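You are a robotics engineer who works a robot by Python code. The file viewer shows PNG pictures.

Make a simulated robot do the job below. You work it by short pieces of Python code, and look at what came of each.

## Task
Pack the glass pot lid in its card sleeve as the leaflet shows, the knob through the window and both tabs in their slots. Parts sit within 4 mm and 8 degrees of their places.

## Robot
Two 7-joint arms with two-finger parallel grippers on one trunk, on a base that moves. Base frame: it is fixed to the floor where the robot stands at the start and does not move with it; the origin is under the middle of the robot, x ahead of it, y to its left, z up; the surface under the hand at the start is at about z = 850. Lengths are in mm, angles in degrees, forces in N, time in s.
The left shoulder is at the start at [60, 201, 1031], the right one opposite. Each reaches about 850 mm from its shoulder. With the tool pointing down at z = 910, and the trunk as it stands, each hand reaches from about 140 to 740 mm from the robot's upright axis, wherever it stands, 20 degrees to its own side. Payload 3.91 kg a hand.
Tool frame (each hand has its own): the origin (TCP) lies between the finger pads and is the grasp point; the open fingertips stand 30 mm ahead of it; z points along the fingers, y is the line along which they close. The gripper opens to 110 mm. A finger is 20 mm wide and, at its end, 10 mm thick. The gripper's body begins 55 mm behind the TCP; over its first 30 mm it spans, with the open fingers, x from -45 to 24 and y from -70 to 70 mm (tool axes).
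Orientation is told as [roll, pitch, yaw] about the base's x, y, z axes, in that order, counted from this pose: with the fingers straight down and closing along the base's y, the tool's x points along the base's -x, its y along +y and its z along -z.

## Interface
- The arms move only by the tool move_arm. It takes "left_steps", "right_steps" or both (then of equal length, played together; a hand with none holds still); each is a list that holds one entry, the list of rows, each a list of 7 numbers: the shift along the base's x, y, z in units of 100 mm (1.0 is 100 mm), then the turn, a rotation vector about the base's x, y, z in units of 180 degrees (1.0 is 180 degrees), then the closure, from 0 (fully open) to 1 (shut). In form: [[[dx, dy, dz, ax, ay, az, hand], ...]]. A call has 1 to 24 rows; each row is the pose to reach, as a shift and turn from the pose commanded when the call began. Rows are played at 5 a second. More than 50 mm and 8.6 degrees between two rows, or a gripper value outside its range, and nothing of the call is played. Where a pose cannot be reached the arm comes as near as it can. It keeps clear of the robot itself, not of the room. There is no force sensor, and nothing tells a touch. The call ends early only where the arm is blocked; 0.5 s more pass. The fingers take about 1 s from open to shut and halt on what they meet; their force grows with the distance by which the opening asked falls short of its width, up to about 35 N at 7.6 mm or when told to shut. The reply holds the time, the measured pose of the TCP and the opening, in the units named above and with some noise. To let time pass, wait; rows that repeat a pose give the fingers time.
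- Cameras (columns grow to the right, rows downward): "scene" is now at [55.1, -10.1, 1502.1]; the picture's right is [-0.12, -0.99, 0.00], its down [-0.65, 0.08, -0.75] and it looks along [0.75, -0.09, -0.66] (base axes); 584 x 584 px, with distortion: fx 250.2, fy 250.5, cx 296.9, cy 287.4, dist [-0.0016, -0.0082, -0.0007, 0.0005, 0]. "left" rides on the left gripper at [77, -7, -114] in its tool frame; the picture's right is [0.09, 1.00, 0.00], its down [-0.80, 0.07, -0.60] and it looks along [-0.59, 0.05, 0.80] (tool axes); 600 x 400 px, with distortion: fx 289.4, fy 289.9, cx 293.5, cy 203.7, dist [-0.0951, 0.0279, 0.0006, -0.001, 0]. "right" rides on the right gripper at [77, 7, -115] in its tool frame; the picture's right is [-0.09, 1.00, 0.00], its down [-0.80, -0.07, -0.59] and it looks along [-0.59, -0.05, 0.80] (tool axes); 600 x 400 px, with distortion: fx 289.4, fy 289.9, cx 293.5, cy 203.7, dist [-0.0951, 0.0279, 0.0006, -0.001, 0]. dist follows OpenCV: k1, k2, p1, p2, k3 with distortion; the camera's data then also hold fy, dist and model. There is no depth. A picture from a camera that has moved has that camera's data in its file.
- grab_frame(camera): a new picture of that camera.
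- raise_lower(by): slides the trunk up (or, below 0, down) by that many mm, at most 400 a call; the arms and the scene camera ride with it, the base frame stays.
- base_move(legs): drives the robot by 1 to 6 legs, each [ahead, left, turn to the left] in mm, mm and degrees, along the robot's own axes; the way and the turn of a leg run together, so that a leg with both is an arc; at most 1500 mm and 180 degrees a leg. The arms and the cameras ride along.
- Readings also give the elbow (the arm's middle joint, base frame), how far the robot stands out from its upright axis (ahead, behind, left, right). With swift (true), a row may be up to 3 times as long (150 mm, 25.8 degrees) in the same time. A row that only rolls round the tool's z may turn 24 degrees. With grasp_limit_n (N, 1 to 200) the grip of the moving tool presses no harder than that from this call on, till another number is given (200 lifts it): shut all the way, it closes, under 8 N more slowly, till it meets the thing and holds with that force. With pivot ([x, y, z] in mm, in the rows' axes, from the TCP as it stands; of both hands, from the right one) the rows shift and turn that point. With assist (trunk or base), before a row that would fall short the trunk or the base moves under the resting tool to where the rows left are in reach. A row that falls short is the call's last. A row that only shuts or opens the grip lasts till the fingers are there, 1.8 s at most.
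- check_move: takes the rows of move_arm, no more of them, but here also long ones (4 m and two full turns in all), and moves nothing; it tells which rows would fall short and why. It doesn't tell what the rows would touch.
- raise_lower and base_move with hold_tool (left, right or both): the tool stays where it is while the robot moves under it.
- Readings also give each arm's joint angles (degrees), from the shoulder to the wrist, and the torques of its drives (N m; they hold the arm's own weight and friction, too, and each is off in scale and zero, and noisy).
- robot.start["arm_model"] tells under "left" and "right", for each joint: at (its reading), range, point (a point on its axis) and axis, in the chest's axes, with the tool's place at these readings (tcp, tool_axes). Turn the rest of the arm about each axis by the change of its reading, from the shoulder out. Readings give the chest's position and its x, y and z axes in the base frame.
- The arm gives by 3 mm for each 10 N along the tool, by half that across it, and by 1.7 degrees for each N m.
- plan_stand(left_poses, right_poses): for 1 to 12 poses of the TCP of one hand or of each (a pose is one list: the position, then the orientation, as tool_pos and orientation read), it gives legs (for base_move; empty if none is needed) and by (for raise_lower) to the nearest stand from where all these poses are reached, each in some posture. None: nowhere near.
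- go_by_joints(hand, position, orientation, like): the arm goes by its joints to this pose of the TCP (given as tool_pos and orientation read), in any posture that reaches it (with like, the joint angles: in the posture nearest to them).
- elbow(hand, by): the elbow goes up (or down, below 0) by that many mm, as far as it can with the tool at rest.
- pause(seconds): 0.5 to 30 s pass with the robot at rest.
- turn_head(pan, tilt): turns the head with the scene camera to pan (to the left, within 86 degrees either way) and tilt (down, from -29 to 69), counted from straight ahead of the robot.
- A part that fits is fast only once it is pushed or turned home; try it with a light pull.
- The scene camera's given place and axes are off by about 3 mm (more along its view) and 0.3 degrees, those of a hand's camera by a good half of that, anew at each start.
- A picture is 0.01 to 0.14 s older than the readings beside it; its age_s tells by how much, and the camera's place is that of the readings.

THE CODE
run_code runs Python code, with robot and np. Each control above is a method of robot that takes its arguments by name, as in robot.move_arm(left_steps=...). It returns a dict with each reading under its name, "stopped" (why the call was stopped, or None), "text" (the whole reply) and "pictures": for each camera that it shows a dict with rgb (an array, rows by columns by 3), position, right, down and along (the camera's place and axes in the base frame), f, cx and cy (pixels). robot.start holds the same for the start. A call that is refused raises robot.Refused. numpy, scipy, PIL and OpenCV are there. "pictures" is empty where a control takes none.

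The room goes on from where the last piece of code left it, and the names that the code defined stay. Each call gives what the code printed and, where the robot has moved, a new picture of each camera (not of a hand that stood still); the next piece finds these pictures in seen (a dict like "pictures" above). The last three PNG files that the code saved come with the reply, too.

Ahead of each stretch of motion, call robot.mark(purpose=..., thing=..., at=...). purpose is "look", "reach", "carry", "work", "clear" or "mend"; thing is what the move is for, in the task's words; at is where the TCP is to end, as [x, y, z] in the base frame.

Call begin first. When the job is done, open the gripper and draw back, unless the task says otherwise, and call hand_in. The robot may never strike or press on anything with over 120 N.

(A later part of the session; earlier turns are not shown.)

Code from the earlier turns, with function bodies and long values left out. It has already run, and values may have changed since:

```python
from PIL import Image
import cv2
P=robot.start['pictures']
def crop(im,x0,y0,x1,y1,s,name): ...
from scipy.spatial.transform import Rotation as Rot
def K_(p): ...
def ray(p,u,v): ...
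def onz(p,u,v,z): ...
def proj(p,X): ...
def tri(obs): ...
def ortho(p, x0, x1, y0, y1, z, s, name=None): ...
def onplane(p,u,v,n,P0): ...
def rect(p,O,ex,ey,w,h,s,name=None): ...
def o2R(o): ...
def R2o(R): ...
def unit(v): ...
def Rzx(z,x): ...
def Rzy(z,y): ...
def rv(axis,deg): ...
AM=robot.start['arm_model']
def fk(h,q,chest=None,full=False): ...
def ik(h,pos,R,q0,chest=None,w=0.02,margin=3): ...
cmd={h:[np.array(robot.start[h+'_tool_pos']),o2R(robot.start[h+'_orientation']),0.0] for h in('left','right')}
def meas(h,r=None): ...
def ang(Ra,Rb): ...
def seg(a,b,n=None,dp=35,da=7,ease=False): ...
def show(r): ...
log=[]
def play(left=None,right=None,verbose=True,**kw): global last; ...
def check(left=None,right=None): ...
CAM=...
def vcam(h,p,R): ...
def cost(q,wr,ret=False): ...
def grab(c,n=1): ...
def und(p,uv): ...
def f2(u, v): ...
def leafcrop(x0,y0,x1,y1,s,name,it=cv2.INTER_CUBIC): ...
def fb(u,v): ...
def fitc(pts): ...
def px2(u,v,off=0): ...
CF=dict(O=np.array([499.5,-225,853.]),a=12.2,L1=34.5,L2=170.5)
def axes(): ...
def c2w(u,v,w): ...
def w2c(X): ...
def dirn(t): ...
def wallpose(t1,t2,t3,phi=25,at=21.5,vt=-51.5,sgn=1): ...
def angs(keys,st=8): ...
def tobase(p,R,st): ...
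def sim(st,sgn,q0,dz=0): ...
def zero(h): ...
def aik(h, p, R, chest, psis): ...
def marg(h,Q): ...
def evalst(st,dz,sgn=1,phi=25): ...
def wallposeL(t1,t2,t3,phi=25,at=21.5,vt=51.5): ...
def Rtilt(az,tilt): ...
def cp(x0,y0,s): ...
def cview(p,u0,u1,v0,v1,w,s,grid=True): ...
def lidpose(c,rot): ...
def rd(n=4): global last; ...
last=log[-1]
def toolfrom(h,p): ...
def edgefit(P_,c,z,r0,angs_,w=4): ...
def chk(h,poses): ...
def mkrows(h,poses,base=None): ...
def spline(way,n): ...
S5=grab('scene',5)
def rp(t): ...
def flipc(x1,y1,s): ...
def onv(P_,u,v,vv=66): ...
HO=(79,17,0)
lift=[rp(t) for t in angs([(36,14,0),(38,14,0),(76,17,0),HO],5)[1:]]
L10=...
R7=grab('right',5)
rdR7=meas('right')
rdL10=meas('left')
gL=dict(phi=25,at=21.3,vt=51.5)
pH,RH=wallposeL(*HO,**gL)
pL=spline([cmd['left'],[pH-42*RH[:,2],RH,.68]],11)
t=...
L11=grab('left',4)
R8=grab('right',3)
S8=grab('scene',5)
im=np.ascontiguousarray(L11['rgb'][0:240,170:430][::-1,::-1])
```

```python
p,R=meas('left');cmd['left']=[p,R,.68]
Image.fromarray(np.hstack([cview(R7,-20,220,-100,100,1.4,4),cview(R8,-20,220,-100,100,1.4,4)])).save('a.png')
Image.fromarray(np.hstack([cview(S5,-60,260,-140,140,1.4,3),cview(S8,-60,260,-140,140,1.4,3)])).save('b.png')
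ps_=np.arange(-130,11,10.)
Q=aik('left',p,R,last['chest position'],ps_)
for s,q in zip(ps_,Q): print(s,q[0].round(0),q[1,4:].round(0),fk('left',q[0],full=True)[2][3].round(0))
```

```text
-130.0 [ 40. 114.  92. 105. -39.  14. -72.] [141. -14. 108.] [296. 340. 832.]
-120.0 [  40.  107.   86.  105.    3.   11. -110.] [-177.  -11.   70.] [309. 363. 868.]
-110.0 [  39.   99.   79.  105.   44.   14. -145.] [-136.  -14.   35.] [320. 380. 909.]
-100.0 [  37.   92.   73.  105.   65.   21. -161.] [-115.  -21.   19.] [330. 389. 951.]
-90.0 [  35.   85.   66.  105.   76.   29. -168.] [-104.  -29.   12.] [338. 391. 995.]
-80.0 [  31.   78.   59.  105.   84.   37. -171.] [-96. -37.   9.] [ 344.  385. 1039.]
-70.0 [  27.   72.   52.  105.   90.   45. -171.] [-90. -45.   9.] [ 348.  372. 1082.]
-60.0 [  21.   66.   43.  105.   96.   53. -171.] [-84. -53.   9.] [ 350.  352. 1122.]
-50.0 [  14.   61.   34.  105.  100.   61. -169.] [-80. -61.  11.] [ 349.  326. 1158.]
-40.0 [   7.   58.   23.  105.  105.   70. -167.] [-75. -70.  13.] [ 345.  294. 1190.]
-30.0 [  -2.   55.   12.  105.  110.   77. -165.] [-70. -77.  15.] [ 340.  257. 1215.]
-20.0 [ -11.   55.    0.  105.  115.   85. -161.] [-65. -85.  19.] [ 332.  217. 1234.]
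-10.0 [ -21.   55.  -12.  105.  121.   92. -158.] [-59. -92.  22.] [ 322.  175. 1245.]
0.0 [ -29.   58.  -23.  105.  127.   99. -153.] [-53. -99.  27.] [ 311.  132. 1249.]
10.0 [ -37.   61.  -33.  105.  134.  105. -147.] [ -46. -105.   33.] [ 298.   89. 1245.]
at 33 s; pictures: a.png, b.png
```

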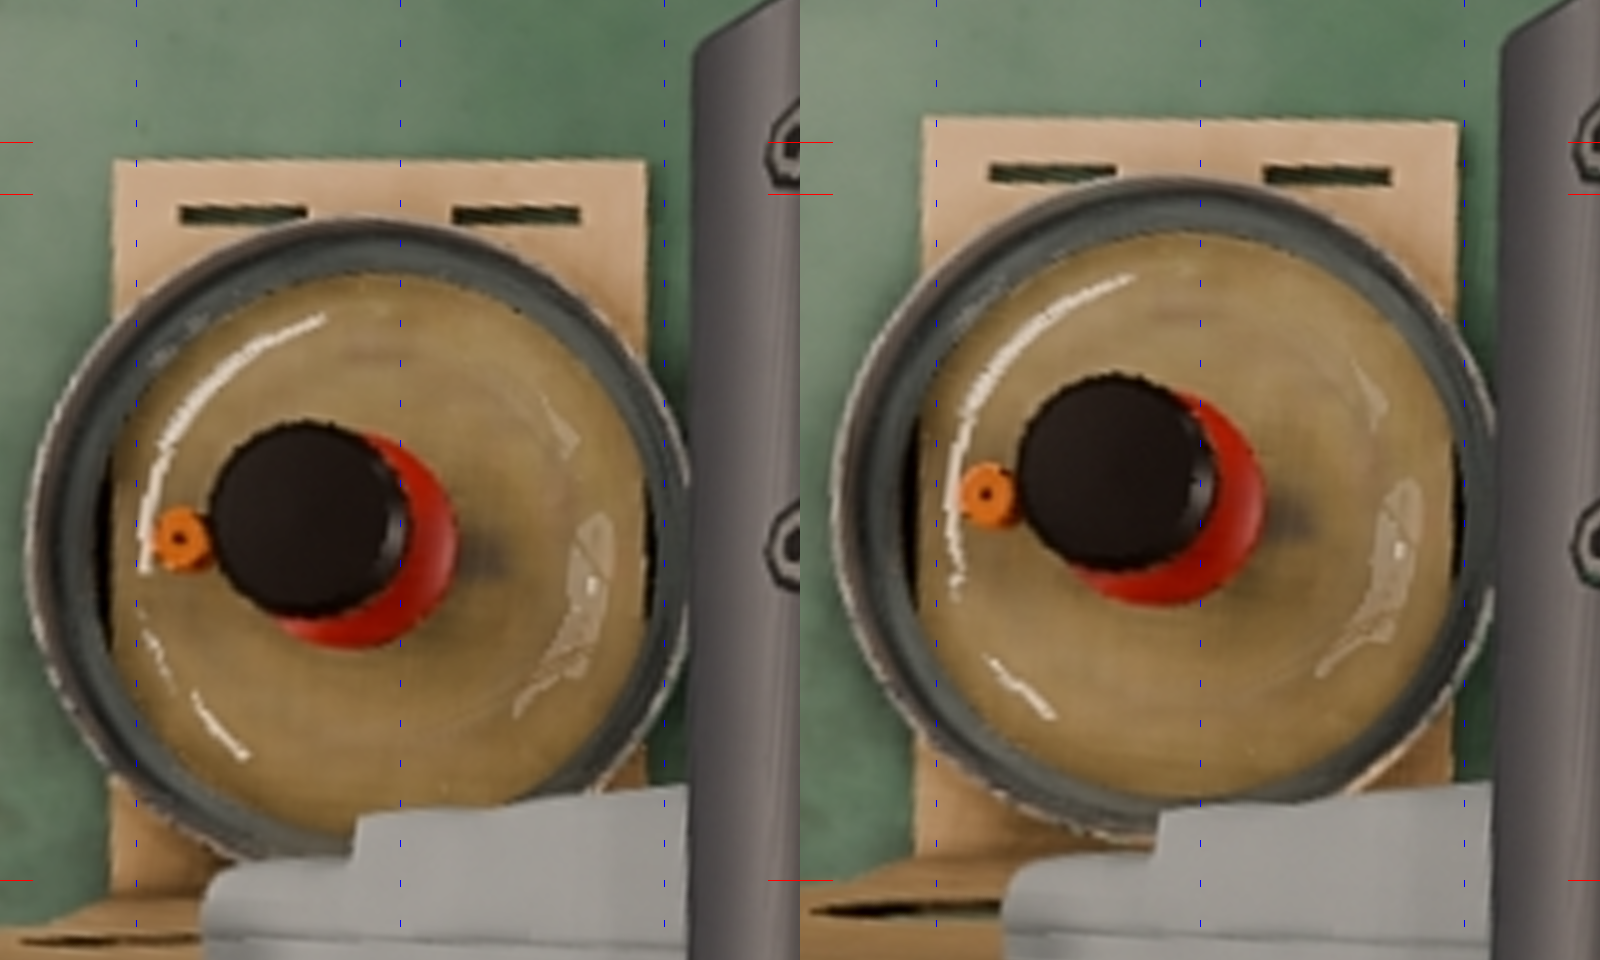

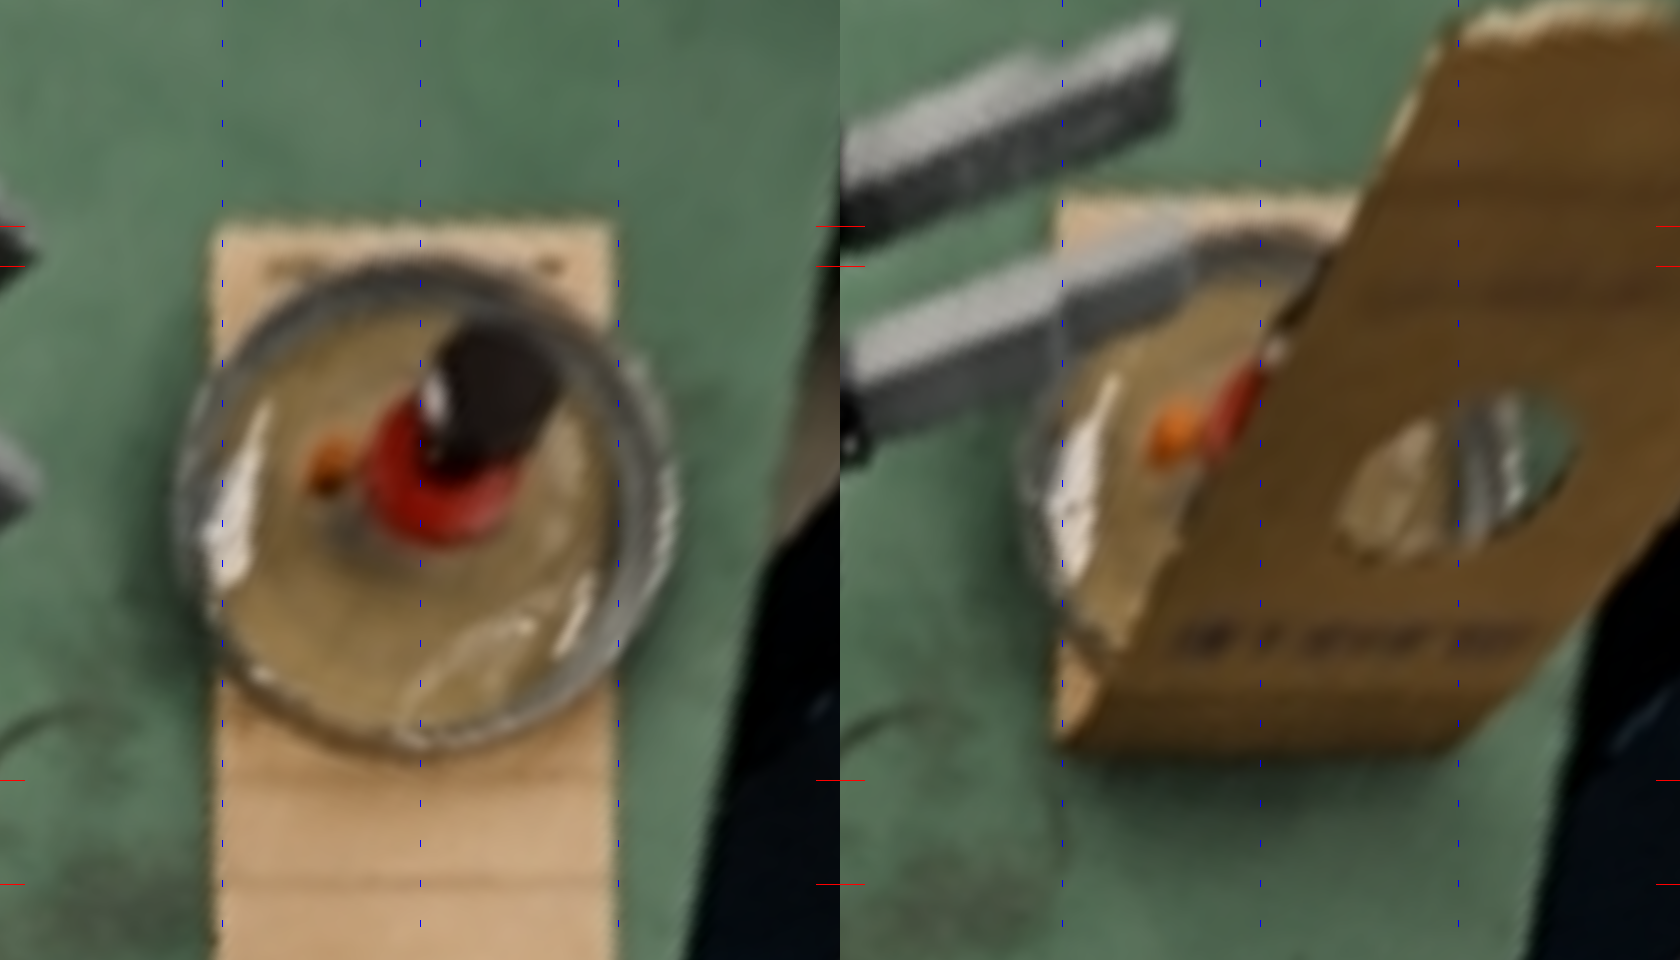

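```python
def jac(h,q):
    m=AM[h];R=np.eye(3);t=np.zeros(3);A=[];Pp=[]
    for i in range(7):
        p=np.array(m['point'][i]);a=unit(m['axis'][i]);Pp.append(R@p+t);A.append(R@a)
        Ri=rv(a,q[i]-m['at'][i]);t=t+R@(p-Ri@p);R=R@Ri
    pos=R@np.array(m['tcp'])+t;RR=R@np.array(m['tool_axes']).T
    J=np.array([np.r_[np.cross(a,pos-p)/1000,a] for a,p in zip(A,Pp)]).T
    c=np.array([2.5,-0.5,1030.6]);return pos+c,RR,J,Pp[3]+c
def track(h,q,poses,wts=np.ones(7),sub=3,kmid=0):
    q=np.array(q,float);out=[];rg=np.array(AM[h]['range']);p,R,_,_=jac(h,q);prev=[p,R,0]
    for b in poses:
        for c in seg(prev,b,n=sub):
            for it in range(2):
                p,R,J,E=jac(h,q);e=np.r_[(c[0]-p)/1000,Rot.from_matrix(c[1]@R.T).as_rotvec()]
                Jw=J*wts;Ji=wts[:,None]*(Jw.T@np.linalg.inv(Jw@Jw.T+1e-6*np.eye(6)))
                q+=np.degrees(Ji@e)
            if kmid: q+=(np.eye(7)-Ji@J)@(kmid*(rg.mean(1)-q))
        prev=b;out.append(np.r_[q,E])
    return np.array(out)
print(track('left',[9.8,40.4,34,98.6,9.2,29.1,-73.1],pL)[[3,6,8,10]])
for i in range(1,len(log)):
    for h in('left','right'):
        a,b=log[i-1],log[i]
        if np.abs(np.array(a[h+'_joint angles'])-b[h+'_joint angles']).max()>15:
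            pp=seg([*meas(h,a),0],[*meas(h,b),0],n=10)
            print(i,h,track(h,a[h+'_joint angles'],pp)[-1].round(0),b[h+'_joint angles'],b[h+'_elbow'])
```

```text
[[  27.5   55.4   56.4  103.    16.9   17.5  -89.5  307.6  387.6 1167.7]
 [  36.5   81.1   73.5  105.    14.6    9.8 -103.3  329.8  405.4 1012.2]
 [  37.5   97.9   80.9  104.    11.     9.5 -110.9  327.1  376.2  917.4]
 [  36.6  109.1   85.7  102.4    8.6   11.4 -116.   317.9  341.7  861.7]]
1 left [ -37.   66.  -46.   53.   -3.   55.   55.  309.   72. 1222.] [-37.0, 66.1, -45.2, 53.6, -3.6, 55.3, 54.9] [306.7, 72.2, 1221.7]
1 right [  29.   -0.  -35.  115.   27.   77.  -49.   60. -318. 1348.] [28.8, -0.2, -34.7, 115.5, 27.5, 76.7, -48.6] [60.5, -315.8, 1348.4]
4 left [ -24.   73.   19.   45.  -11.   58.  -54.  357.  112. 1170.] [-24.5, 72.1, 16.4, 45.4, -8.7, 57.5, -54.9] [354.3, 110.9, 1173.3]
8 left [  11.   41.   36.   98.    5.   29.  -70.  281.  328. 1254.] [9.9, 40.5, 34.0, 98.5, 9.2, 29.0, -73.2] [274.9, 324.8, 1259.7]
8 right [  60.   52.  -27.  103.   53.  107.  -92.  194. -490. 1150.] [62.2, 50.5, -23.4, 102.8, 51.8, 105.5, -90.8] [178.8, -491.9, 1154.6]
11 right [  21.    8.  -25.  108.   41.   81.   -2.  106. -333. 1339.] [22.6, 7.9, -23.3, 107.8, 40.6, 81.4, -1.2] [101.5, -332.2, 1335.4]
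12 right [   7.   42.  -19.   46.   31.  114.   67.  285. -314. 1258.] [7.4, 41.6, -18.2, 46.2, 30.5, 113.4, 67.2] [282.8, -317.1, 1257.2]
13 left [  40.  106.   85.  105.   10.   11. -116.  311.  366.  874.] [40.0, 105.9, 85.1, 105.3, 7.0, 10.7, -113.4] [311.1, 367.9, 872.6]
at 33 s; pictures: none, as the robot has not moved
```

```python
CF0=dict(CF)
H3old=CF['O']+CF['L1']*dirn(HO[0])+CF['L2']*dirn(HO[0]+HO[1]);aold=dirn(sum(HO));U0,V0,W=axes()
print('corner',proj(L11,[H3old+33.5*aold+66*V0,H3old+66*V0]),flipc(430,240,5)(705,503),flipc(430,240,5)(695,680))
print('scene',proj(S8,[H3old+33.5*aold+66*V0,H3old+66*V0]),cp(280,255,9)(472,322),cp(280,255,9)(466,420))
CF['O']=c2w(10.2,-1.1,0);CF['a']=11.45
fold=[(74,19.5,2.5),(86,35,4),(90,55,8),(90,78,22),(90,86,55),(90,87,90),(90,90,90)]
fp=[[*wallposeL(*t,**gL),1.] for t in angs(fold,8)]
print(fp[0][0],pH,ang(fp[0][1],RH))
p,R=meas('left')
for psi in (-40,-30,-20,-10,0):
    q=aik('left',p,R,last['chest position'],np.array([psi*1.]))[0,0]
    T=track('left',q,[[pH-42*RH[:,2],RH,0],[pH,RH,0]]+fp)
    print(psi,q.round(0),'\n',T[[1,7,13,19,len(T)-1]].round(0),'minmarg',marg('left',T[:,:7]).min().round(0),'min elbow z',T[:,9].min().round(0))
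```

```text
corner [[284.6 136.5]
 [286.5  99.8]] (288.4, 138.8) (290.4, 103.4)
scene [[332.7 290.6]
 [332.1 301.2]] (332.0, 290.3333333333333) (331.3333333333333, 301.22222222222223)
[ 499.8 -145.  1063.7] [ 499.1 -144.  1063.8] 0.45000000000000123
-40 [   7.   58.   23.  105.  105.   70. -167.] 
 [[   0.   62.   26.   98.  110.   66. -167.  360.  255. 1180.]
 [   3.   68.   28.   85.  114.   54. -132.  374.  261. 1146.]
 [   5.   73.   30.   77.  115.   35.  -93.  384.  262. 1111.]
 [   4.   74.   29.   71.   86.   19.  -25.  385.  254. 1114.]
 [ -11.   76.   -2.   51.   62.   49.   68.  384.  171. 1129.]] minmarg 5.0 min elbow z 1100.0
-30 [  -2.   55.   12.  105.  110.   77. -165.] 
 [[  -8.   59.   15.   98.  115.   73. -163.  350.  222. 1206.]
 [  -3.   65.   18.   85.  119.   60. -128.  367.  232. 1171.]
 [  -0.   71.   20.   77.  119.   41.  -89.  381.  237. 1135.]
 [  -0.   72.   21.   71.   92.   24.  -25.  383.  237. 1130.]
 [ -12.   76.   -4.   51.   65.   50.   68.  383.  165. 1130.]] minmarg 8.0 min elbow z 1124.0
-20 [ -11.   55.    0.  105.  115.   85. -161.] 
 [[ -16.   58.    4.   98.  120.   80. -160.  337.  186. 1226.]
 [ -10.   64.    7.   85.  125.   66. -124.  359.  201. 1191.]
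 [  -6.   69.   10.   77.  123.   46.  -84.  376.  209. 1155.]
 [  -5.   70.   13.   71.   98.   29.  -24.  379.  214. 1147.]
 [ -13.   76.   -8.   51.   68.   52.   67.  381.  158. 1132.]] minmarg 11.0 min elbow z 1132.0
-10 [ -21.   55.  -12.  105.  121.   92. -158.] 
 [[ -25.   58.   -8.   98.  126.   87. -155.  322.  147. 1239.]
 [ -17.   63.   -3.   85.  130.   72. -119.  350.  167. 1204.]
 [ -12.   69.    1.   77.  127.   51.  -79.  370.  180. 1169.]
 [ -10.   70.    4.   71.  104.   34.  -22.  374.  189. 1160.]
 [ -15.   77.  -12.   51.   72.   53.   66.  379.  148. 1134.]] minmarg 15.0 min elbow z 1134.0
0 [ -29.   58.  -23.  105.  127.   99. -153.] 
 [[ -33.   60.  -19.   98.  132.   93. -150.  307.  108. 1244.]
 [ -24.   64.  -13.   85.  135.   77. -115.  340.  134. 1211.]
 [ -18.   69.   -8.   77.  131.   56.  -75.  362.  151. 1177.]
 [ -15.   70.   -5.   71.  108.   39.  -20.  368.  164. 1169.]
 [ -17.   77.  -16.   51.   77.   55.   65.  377.  137. 1135.]] minmarg 17.0 min elbow z 1135.0
at 33 s; pictures: none, as the robot has not moved
```

```python
robot.mark(purpose='mend',thing='left elbow clear of the table',at=list(map(float,meas('left')[0])))
r=robot.elbow(hand='left',by=355);last=r;log.append(r);show(r);print(r['left_elbow'],r['text'][-300:])
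```

```text
clock 35.9; stopped None; left_tool_pos [488.8, -84.5, 1048.5]; left_orientation [-167.8, -66.2, 92.2]; left_gripper_width 35.4; left_joint angles [6.9, 57.5, 23.8, 105.2, 105.1, 69.1, -167.6]; left_joint torques [-6.56, -15.55, 7.34, -2.46, 0.1, 1.03, -0.03]; right_tool_pos [532.4, -285.6, 1094.2]; right_orientation [-8.5, 44.5, -84.5]; right_gripper_width 1.8; right_joint angles [7.4, 41.4, -18.3, 46.4, 30.6, 113.0, 67.1]; right_joint torques [-6.47, -15.9, 1.93, -6.24, 0.91, 0.55, -0.14]; chest position [2.4, -0.4, 1031.0]; 
[340.0, 298.7, 1191.1] : [282.3, -314.2, 1255.4]
trunk travel left (down, up): [-476.0, 114.0]
robot x, y, heading: [-4.2, 1.5, 0.1]
stands out: [631.0, 287.0, 369.0, 482.0]
chest position: [2.4, -0.4, 1031.0]
chest axes: [[1.0, 0.0011, -0.0026], [-0.0011, 1.0, 0.0006], [0.0026, -0.0006, 1.0]]
head pan, tilt: [-7.1, 41.0]
at 36 s; pictures: scene
```

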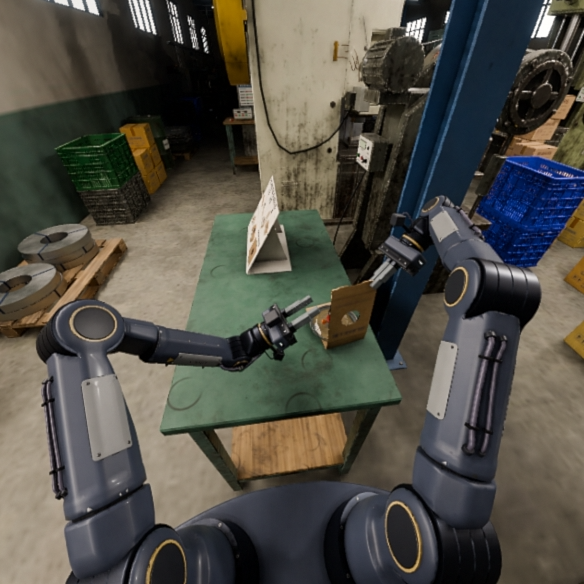

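```python
p,R=meas('left');cmd['left']=[p,R,.68]
pL=seg(cmd['left'],[pH+1.2*RH[:,1],RH,.78],n=5,ease=True)
print(chk('left',pL[-1:]+fp[1:]))
print(track('left',last['left_joint angles'],pL)[-1])
robot.mark(purpose='reach',thing='tab wall of the card sleeve',at=pH.tolist())
r=play(left=pL)
L12=grab('left',4);R9=grab('right',3);S9=grab('scene',6);rd12=meas('left')
im=np.ascontiguousarray(L12['rgb'][60:240,220:370][::-1,::-1])
Image.fromarray(cv2.resize(im,None,fx=7,fy=7,interpolation=cv2.INTER_CUBIC)).save('b.png')
crop(S9['rgb'],305,270,385,325,16,'a.png')
crop(R9['rgb'],220,0,360,180,6,'c.png')
```

```text
Traceback (most recent call last):
  File "code47", line 4, in <module>
    print(chk('left',pL[-1:]+fp[1:]))
          ~~~^^^^^^^^^^^^^^^^^^^^^^^
  File "code33", line 5, in chk
    r=robot.check_move(**{h+'_steps':[mkrows(h,poses)]});return r['text']
Refused: the rows must be a list of 1 to 24 entries
at 36 s; pictures: none, as the robot has not moved
```

```python
t=chk('left',pL[-1:]+fp[1::2]+fp[-1:]);print(t)
print(track('left',last['left_joint angles'],pL)[-1])
if 'every row' in t:
    robot.mark(purpose='reach',thing='tab wall of the card sleeve',at=pH.tolist())
    r=play(left=pL)
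    L12=grab('left',4);R9=grab('right',3);S9=grab('scene',6);rd12=meas('left')
    im=np.ascontiguousarray(L12['rgb'][60:240,220:370][::-1,::-1])
    Image.fromarray(cv2.resize(im,None,fx=7,fy=7,interpolation=cv2.INTER_CUBIC)).save('b.png')
    crop(S9['rgb'],305,270,385,325,16,'a.png')
    crop(R9['rgb'],220,0,360,180,6,'c.png')
```

```text
every row is in reach
[   0.4   62.3   26.6   97.7  109.3   65.3 -166.5  360.5  256.5 1178.3]
clock 38.0; stopped None; left_tool_pos [499.5, -143.7, 1064.0]; left_orientation [-165.5, -64.7, 88.7]; left_gripper_width 24.8; left_joint angles [0.3, 62.0, 26.8, 98.1, 109.5, 65.0, -166.6]; left_joint torques [-7.35, -17.1, 7.49, -3.65, 0.12, 1.15, 0.01]; right_tool_pos [532.4, -285.9, 1094.1]; right_orientation [-8.4, 44.6, -84.4]; right_gripper_width 1.8; right_joint angles [7.4, 41.4, -18.3, 46.5, 30.6, 113.0, 67.1]; right_joint torques [-6.05, -16.0, 2.0, -6.37, 0.93, 0.6, -0.12]; chest position [2.4, -0.7, 1031.0]; 
left err [-0.8  0.   0.3] 0.44
at 38 s; pictures: scene, left, b.png, a.png, c.png
```

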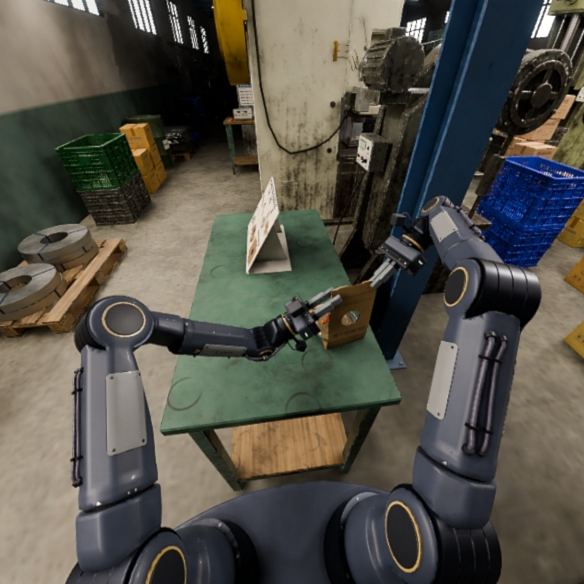

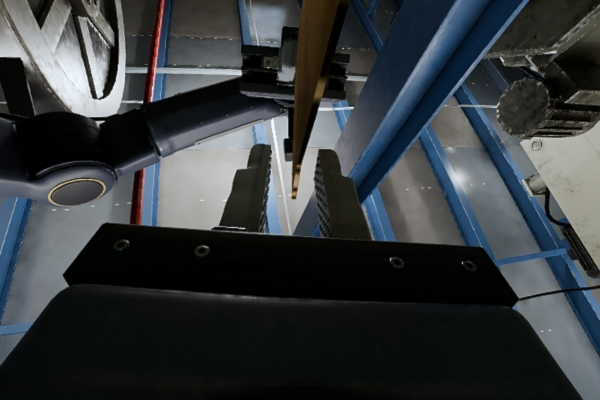

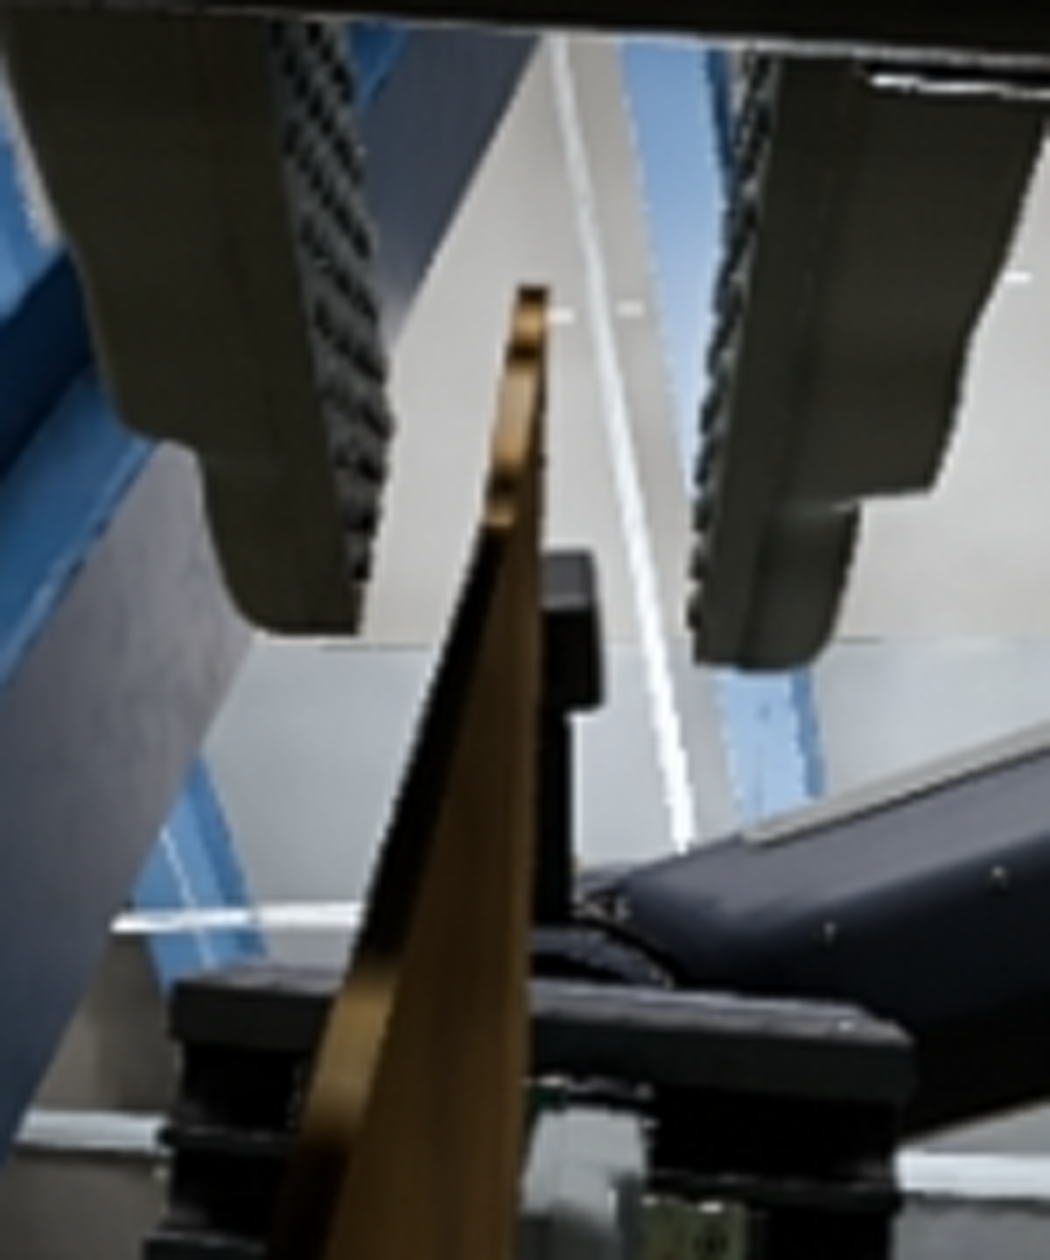

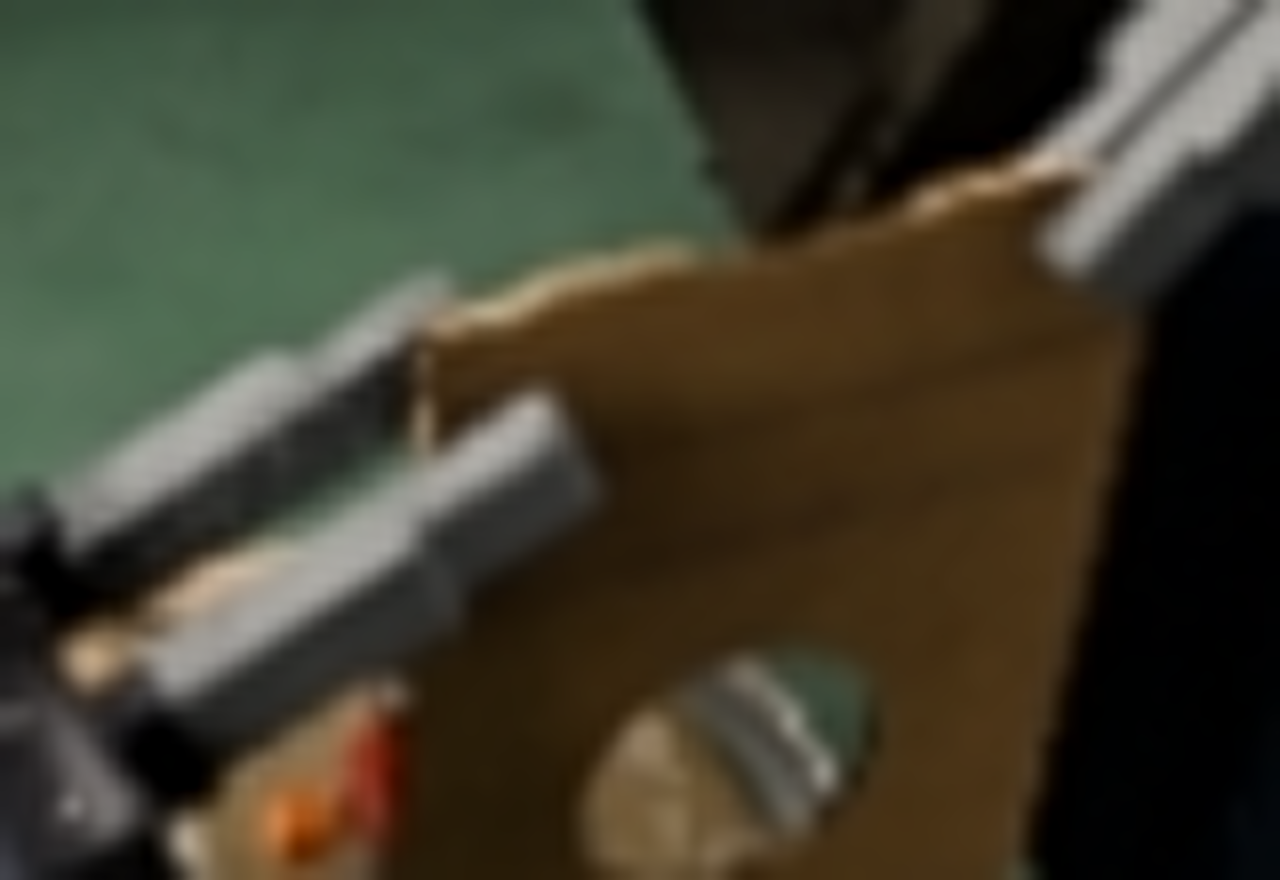

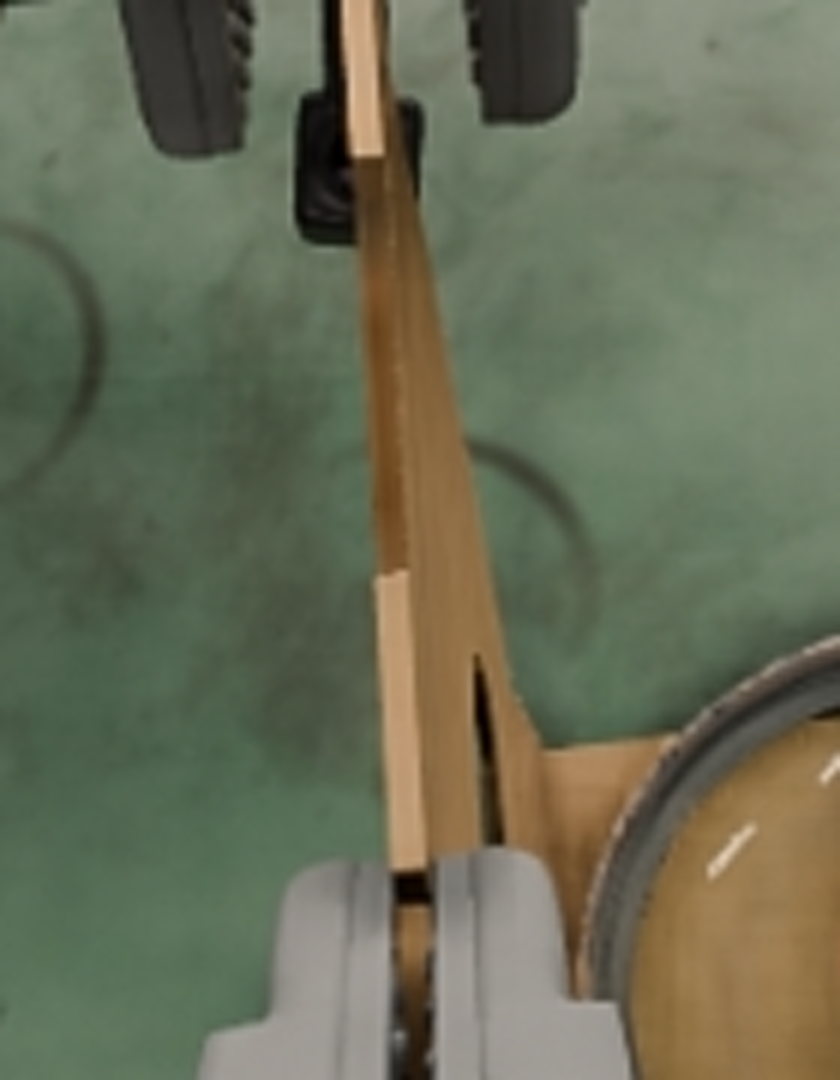

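```python
p,R=rd12;w=12.4
def tc(h):
    c=CAM[h];d=dict(P[h]);d.update(position=c[0].copy(),right=c[1],down=c[2],along=c[3]);return d
TL=tc('left');f12=flipc(370,240,7)
print('tips',proj(TL,[[10,-w,30],[10,w,30]]),f12(697,661),f12(360,634))
def wl(a,v,at=21.3,vt=51.5,phi=25,n=0):  # wall coords -> left tool coords
    f=np.radians(phi);return np.array([-np.cos(f)*(a-at)-np.sin(f)*(v-vt),n,30+np.sin(f)*(a-at)-np.cos(f)*(v-vt)])
print('corner pred',proj(TL,[wl(33.5,66.2),wl(0,66.2)]),'obs',f12(533,288),f12(498,525))
fs9=cp(305,270,16);fr9=cp(220,0,6)
def inwall(P_,uv,n=0):
    X=onplane(P_,*uv,R[:,1],p+n*R[:,1]);x=R.T@(X-p);f=np.radians(25)
    return np.array([21.3-np.cos(f)*x[0]+np.sin(f)*(x[2]-30),51.5-np.sin(f)*x[0]-np.cos(f)*(x[2]-30)])
print('scene: corner',inwall(S9,fs9(432,345),-1.4),'outer tip',inwall(S9,fs9(548,388),-w-1),inwall(S9,fs9(603,490),-w-8),'inner tip',inwall(S9,fs9(450,290),w))
o=cv2.resize(S9['rgb'][270:325,305:385],None,fx=16,fy=16,interpolation=cv2.INTER_CUBIC)
def dr(o,P_,X,x0,y0,s,col):
    uv=(proj(P_,X)-[x0,y0]+.5)*s-.5;cv2.polylines(o,[np.round(uv).astype(np.int32)],False,col,1,cv2.LINE_AA)
def tw(x): return p+np.array(x)@R.T
dr(o,S9,tw([wl(a,v,n=-1.4) for a,v in[(-30,66.2),(33.5,66.2),(33.5,50.5),(36.3,50.5),(36.3,19.5),(33.5,19.5),(33.5,-19.5),(36.3,-19.5),(36.3,-50.5),(33.5,-50.5),(33.5,-66),(0,-66),(0,66)]]),305,270,16,(255,0,0))
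for s in(1,-1):
  for y in (w,w+10): dr(o,S9,tw([[10,s*y,0],[10,s*y,30],[-10,s*y,30],[-10,s*y,0]]),305,270,16,(0,255,255))
Image.fromarray(o).save('a.png')
print('right: pred tip',proj(R9,tw([[10,-w,30],[10,w,30],[-10,-w,30],[-10,w,30]])),'obs',fr9(243,150),fr9(483,123),'tab pred',proj(R9,tw([wl(36.3,19.5),wl(36.3,-19.5)])),'obs',fr9(368,156),fr9(393,573))
```

```text
tips [[269.3 145.5]
 [315.2 149.2]] (269.8571428571429, 145.0) (318.0, 148.85714285714286)
corner pred [[288.2 197.4]
 [292.8 162.2]] obs (293.2857142857143, 198.28571428571428) (298.2857142857143, 164.42857142857144)
scene: corner [33.1 69.6] outer tip [29.4 55.6] [12.7 48.4] inner tip [31.9 59.9]
right: pred tip [[268.1  29.1]
 [306.   25.2]
 [263.2  -4.1]
 [304.2  -8.5]] obs (260.0833333333333, 24.583333333333332) (300.0833333333333, 20.083333333333332) tab pred [[286.7  38.4]
 [291.5 103. ]] obs (280.9166666666667, 25.583333333333332) (285.0833333333333, 95.08333333333333)
at 38 s; pictures: a.png
```

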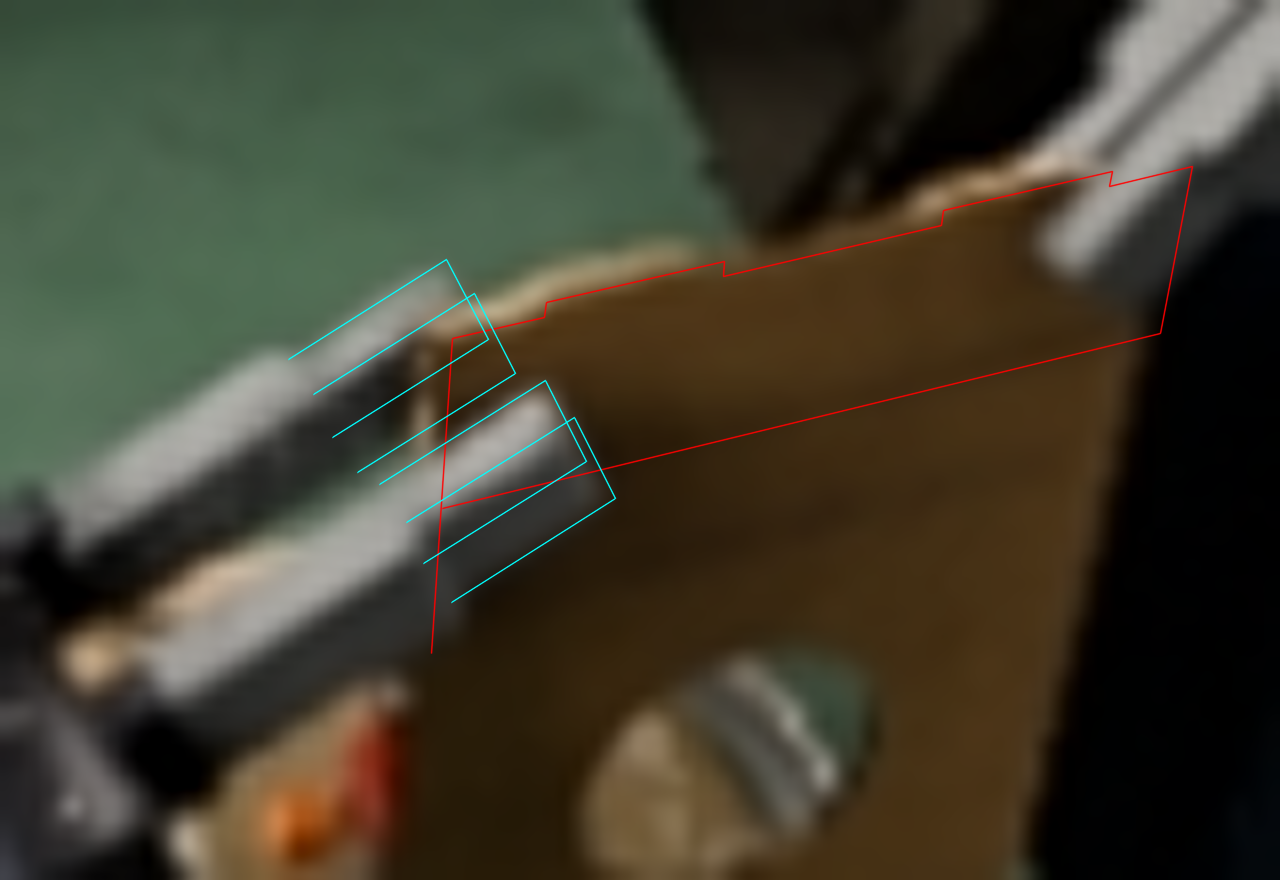

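```python
a=cmd['left'];pn=a[0]+1.3*aold+0.6*RH[:,1]
r=play(left=[[pn,a[1],.86],[pn,a[1],1.0],[pn,a[1],1.0],[pn,a[1],1.0],[pn,a[1],1.0]],grasp_limit_n=200)
L13=grab('left',3);rd13=meas('left')
im=np.ascontiguousarray(L13['rgb'][60:240,220:370][::-1,::-1])
Image.fromarray(cv2.resize(im,None,fx=7,fy=7,interpolation=cv2.INTER_CUBIC)).save('b.png')
U,V,W=axes()
# candidate waiting poses for the right hand, from where it can watch the slots and later press
for nm,(pp,RR) in dict(a=(c2w(150,-170,150),Rtilt(80,40)),b=(c2w(130,-160,140),Rtilt(60,35)),c=(c2w(150,-150,150),Rtilt(70,30))).items():
    b=cmd['right'];way=spline([b,[b[0]-45*b[1][:,2],b[1],.7],[pp,RR,.7]],16)
    T=track('right',last['right_joint angles'],way);print(nm,ang(b[1],RR),T[-1].round(0),marg('right',T[:,:7]).min(),np.linalg.norm(jac('right',T[-1,:7])[0]-pp))
```

```text
clock 39.3; stopped None; left_tool_pos [499.1, -143.9, 1065.5]; left_orientation [-166.3, -64.5, 89.3]; left_gripper_width 1.6; left_joint angles [0.2, 62.1, 26.8, 97.6, 109.1, 65.1, -166.4]; left_joint torques [-7.56, -16.81, 7.46, -3.69, 0.01, 1.07, -0.14]; right_tool_pos [532.3, -286.1, 1094.1]; right_orientation [-8.3, 44.6, -84.2]; right_gripper_width 1.8; right_joint angles [7.4, 41.4, -18.3, 46.4, 30.5, 113.0, 66.9]; right_joint torques [-6.25, -16.05, 2.17, -6.25, 1.02, 0.54, -0.04]; chest position [2.4, -0.7, 1031.0]; 
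left err [-1.9 -0.3  0.6] 0.29
a 167.9293417188025 [ 2033. -2467. -2062. -3525.  3872. -5932.  5400.    11.  -536.  1039.] -5817.157031985669 956.8618951838812
b 151.97787859818175 [ 1087.    58. -1126.    34.  -484.   273.    86.   347.  -295.  1185.] -1067.8527984054076 0.00037272292851159343
c 158.43516285691925 [-5560.   650.  6558. -4328.   835.  1901.  2800.   337.  -386.  1101.] -7061.9530017223415 7.710740679548317
at 39 s; pictures: scene, left, b.png
```

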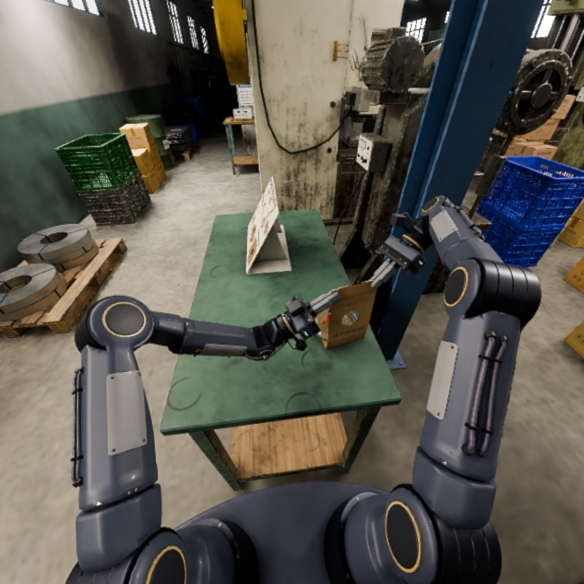

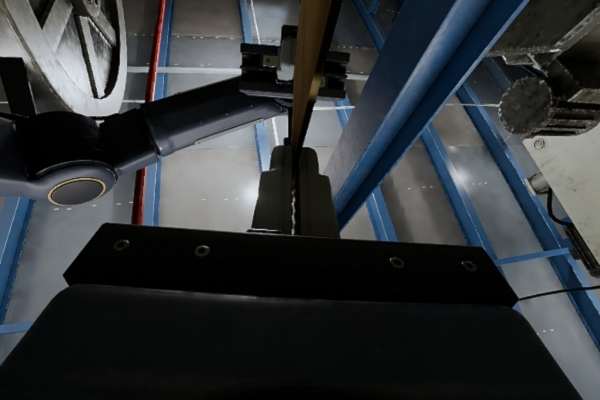

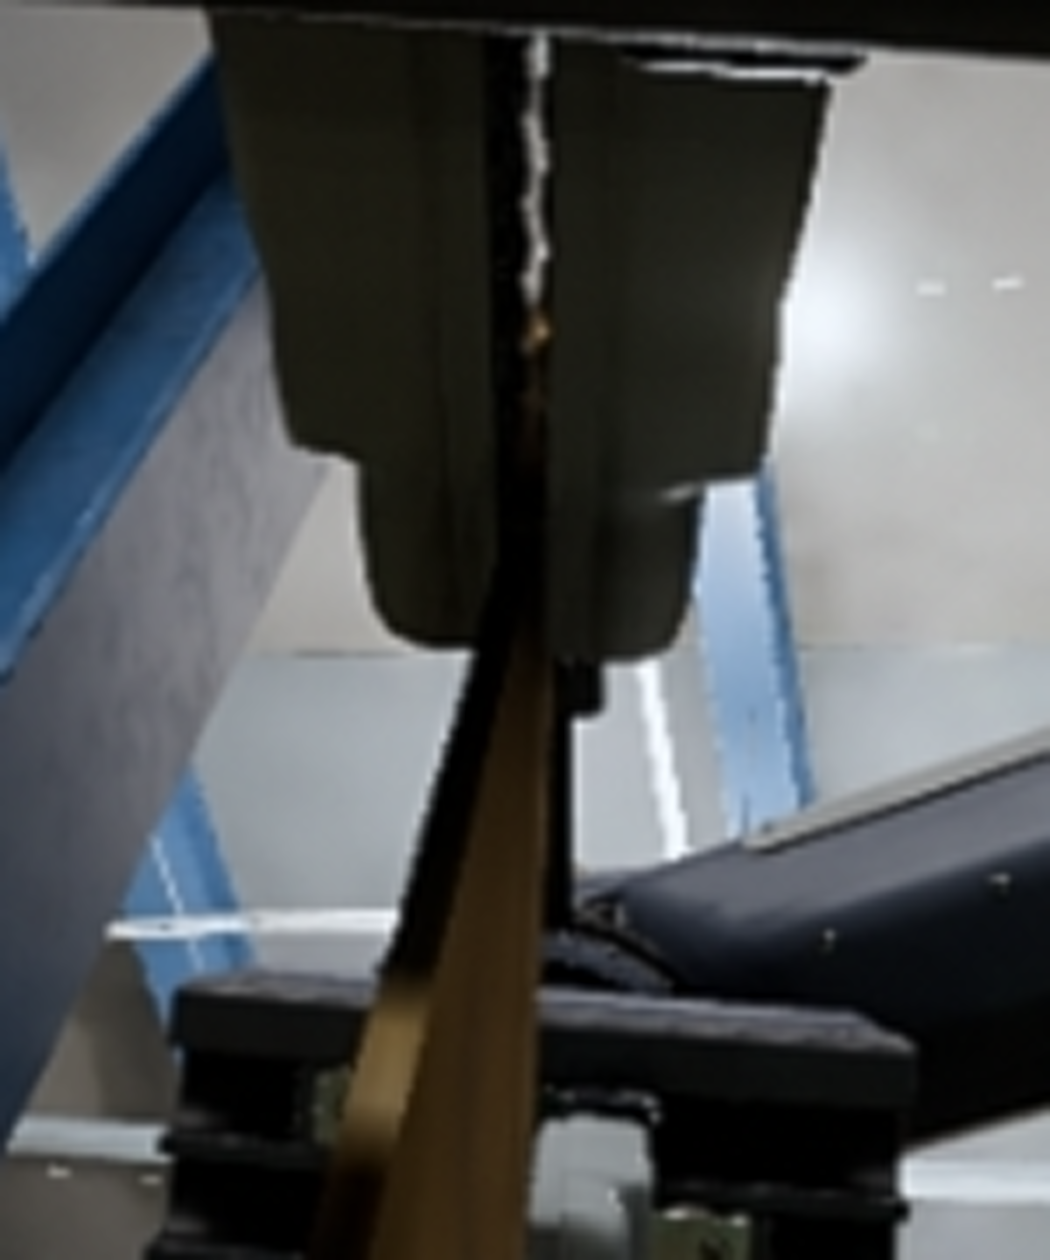

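```python
b=cmd['right']
def Rtop(az,tilt): return Rtilt(az,tilt)@rv([0,0,1],180)
for pp,RR in [(c2w(20,-150,245),Rtop(80,42)),(c2w(40,-150,220),Rtop(70,50)),(c2w(60,-160,200),Rtop(65,55))]:
    mid=[b[0]-34*b[1][:,2]-4*U,seg(b,[pp,RR,0],n=5)[0][1],.6]
    way=spline([[b[0],b[1],.65],mid,[pp,RR,.4]],8)
    T=track('right',last['right_joint angles'],way);print(round(ang(b[1],RR)),T[-1].round(0),marg('right',T[:,:7]).round(0))
    c=vcam('right',pp,RR);print(w2c(c['position']),proj(c,[c2w(*x) for x in[(171,-66,0),(171,66,34),(171,-66,34),(0,-66,34),(0,66,34),(185,-66,0)]]).round(0).tolist())
    print(check(right=way))
```

```text
23 [  15.   40.  -21.   43.   36.  102.   74.  270. -343. 1256.] [ 1. -0.  0.  2.  4.  7. 10. 13.]
[  17.8 -171.1  383.8] [[378.0, 114.0], [337.0, 20.0], [384.0, 103.0], [261.0, 161.0], [220.0, 74.0], [387.0, 110.0]]
every row is in reach
33 [  17.   39.  -20.   52.   44.   92.   75.  266. -350. 1256.] [ 1.  1.  3.  6. 10. 14. 19. 23.]
[  24.2 -186.7  354.6] [[350.0, 132.0], [292.0, 49.0], [353.0, 119.0], [236.0, 198.0], [184.0, 118.0], [358.0, 126.0]]
every row is in reach
39 [  20.   42.  -19.   52.   50.   88.   75.  275. -359. 1240.] [ 2.  2.  5.  9. 13. 18. 23. 27.]
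[  34.2 -204.5  330.6] [[325.0, 142.0], [260.0, 65.0], [326.0, 127.0], [209.0, 218.0], [153.0, 140.0], [333.0, 136.0]]
every row is in reach
at 39 s; pictures: scene
```

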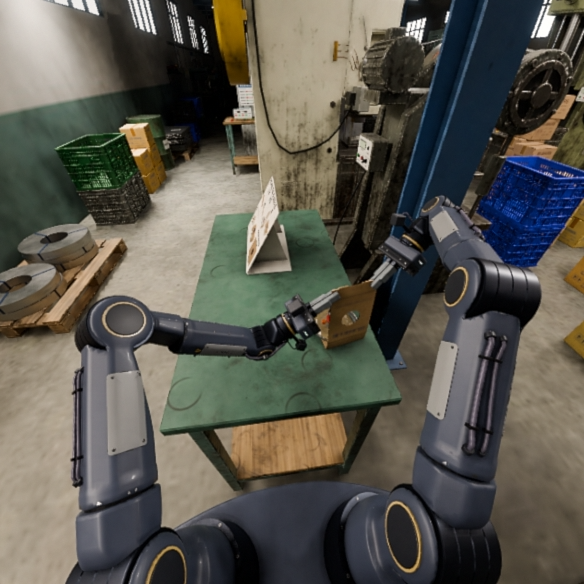

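```python
pp,RR=c2w(95,-185,125),Rtop(64,68)
mid=[b[0]-36*b[1][:,2]-3*U,seg(b,[pp,RR,0],n=8)[0][1],.6]
mid2=[c2w(45,-150,215),seg(b,[pp,RR,0],n=2)[0][1],.4]
way=spline([[b[0],b[1],.65],mid,mid2,[pp,RR,.2]],11)
T=track('right',last['right_joint angles'],way);print(round(ang(b[1],RR)),T[-1].round(0),marg('right',T[:,:7]).round(0))
c=vcam('right',pp,RR);print(w2c(c['position']),proj(c,[c2w(*x) for x in[(171,-66,0),(171,66,34),(171,-66,34),(0,-66,34),(0,66,34),(185,-66,0)]]).round(0).tolist())
print([w2c(x[0]+30*x[1][:,2]).round(0).tolist() for x in way],max(np.linalg.norm(a_[0]-b_[0]) for a_,b_ in zip(way,way[1:])),max(ang(a_[1],b_[1]) for a_,b_ in zip(way,way[1:])))
t=check(right=way);print(t)
if 'every row' in t:
    robot.mark(purpose='clear',thing='tab wall of the card sleeve',at=pp.tolist())
    r=play(right=[[b[0],b[1],.65]]+way)
```

```text
46 [  30.   58.  -11.   40.   59.   89.   71.  311. -396. 1151.] [ 0. -1. -0.  1.  4.  7. 11. 16. 20. 23. 26.]
[  51.4 -251.3  240.8] [[289.0, 149.0], [220.0, 74.0], [285.0, 127.0], [132.0, 227.0], [90.0, 146.0], [298.0, 143.0]]
[[4.0, -53.0, 233.0], [5.0, -65.0, 245.0], [11.0, -80.0, 243.0], [23.0, -98.0, 231.0], [40.0, -116.0, 212.0], [56.0, -129.0, 194.0], [70.0, -140.0, 177.0], [83.0, -149.0, 159.0], [95.0, -156.0, 141.0], [105.0, -160.0, 126.0], [112.0, -163.0, 114.0]] 30.17667088360673 5.344520972480973
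every row is in reach
clock 43.5; stopped None; left_tool_pos [499.0, -144.2, 1065.2]; left_orientation [-166.7, -64.6, 89.5]; left_gripper_width 1.6; left_joint angles [0.2, 62.1, 26.7, 97.6, 108.9, 65.1, -166.5]; left_joint torques [-7.16, -17.71, 8.05, -4.07, 0.23, 1.4, 0.01]; right_tool_pos [643.9, -385.5, 977.9]; right_orientation [-1.0, 67.8, -117.2]; right_gripper_width 87.8; right_joint angles [31.8, 57.0, -3.9, 40.0, 53.6, 87.2, 72.1]; right_joint torques [-5.87, -18.89, 2.65, -6.26, 1.0, 0.42, -0.07]; chest position [2.5, -1.0, 1031.6]; 
right err [ 0.5 -0.6  1.7] 0.51
at 44 s; pictures: scene, right
```

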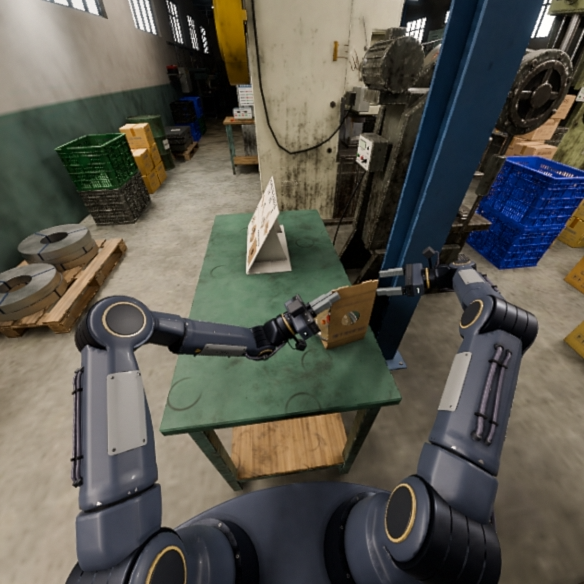

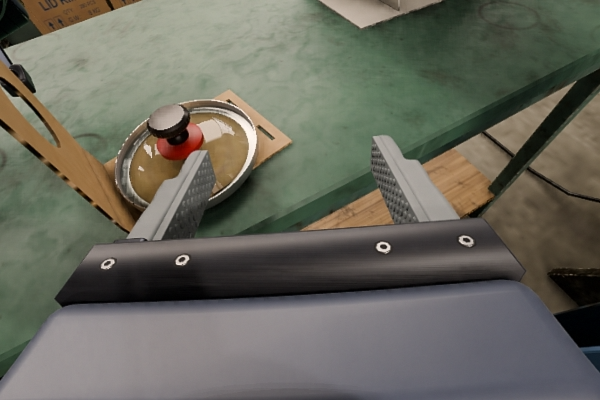

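```python
R10=grab('right',6)
U,V,W=axes()
gL=dict(phi=25,at=21.8,vt=50.5)
A0=(74,19.5,2.5)
pm0,Rm0=wallposeL(*A0,**gL)
print('meas-model',w2c(meas('left')[0])-w2c(pm0),'cmd-model',w2c(cmd['left'][0])-w2c(pm0),np.degrees(Rot.from_matrix(meas('left')[1]@Rm0.T).as_rotvec()),np.degrees(Rot.from_matrix(cmd['left'][1]@Rm0.T).as_rotvec()))
body=np.array([[x,y,z] for x in(-45,24) for y in(-70,70) for z in(-55,-85)]+[[x,y,z] for x in(-50,50) for y in(-50,50) for z in(-110,-200)]+[[x,y,z] for x in(55,102) for y in(-30,20) for z in(-90,-140)]+[[x,y,30] for x in(-10,10) for y in(-12,12)])
def clear(p,R): return (p+body@R.T)[:,2].min()-850
fold=[A0,(86,35,5),(90,55,15),(90,65,30),(90,71,55),(90,77,72),(90,82.5,81),(90,85.5,88),(90,87.3,90)]
for t in angs(fold,8): print(t,round(clear(*wallposeL(*t,**gL)),1),end=' | ')
print(clear(*wallposeL(90,90,90,**gL)))
Image.fromarray(cview(R10,-20,220,-100,100,1.4,4)).save('a.png')
```

```text
meas-model [-0.7  1.9  1. ] cmd-model [1.4 2.1 0.7] [ 0.3 -0.3  0.1] [-0.  -0.   0.5]
[74.  19.5  2.5] 61.4 | [77.  23.4  3.1] 59.9 | [80.  27.2  3.8] 58.4 | [83.  31.1  4.4] 56.8 | [86. 35.  5.] 55.2 | [86.8 39.   7. ] 51.8 | [87.6 43.   9. ] 49.2 | [88.4 47.  11. ] 47.3 | [89.2 51.  13. ] 46.1 | [90. 55. 15.] 45.5 | [90.  57.5 18.8] 48.0 | [90.  60.  22.5] 45.4 | [90.  62.5 26.2] 43.6 | [90. 65. 30.] 35.8 | [90.  66.5 36.2] 29.6 | [90.  68.  42.5] 24.8 | [90.  69.5 48.8] 21.2 | [90. 71. 55.] 19.0 | [90.  73.  60.7] 16.5 | [90.  75.  66.3] 15.3 | [90. 77. 72.] 15.1 | [90.  79.8 76.5] 13.4 | [90.  82.5 81. ] 12.4 | [90.  84.  84.5] 13.3 | [90.  85.5 88. ] 14.5 | [90.  87.3 90. ] 12.2 | 4.63692212963349
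at 44 s; pictures: a.png
```

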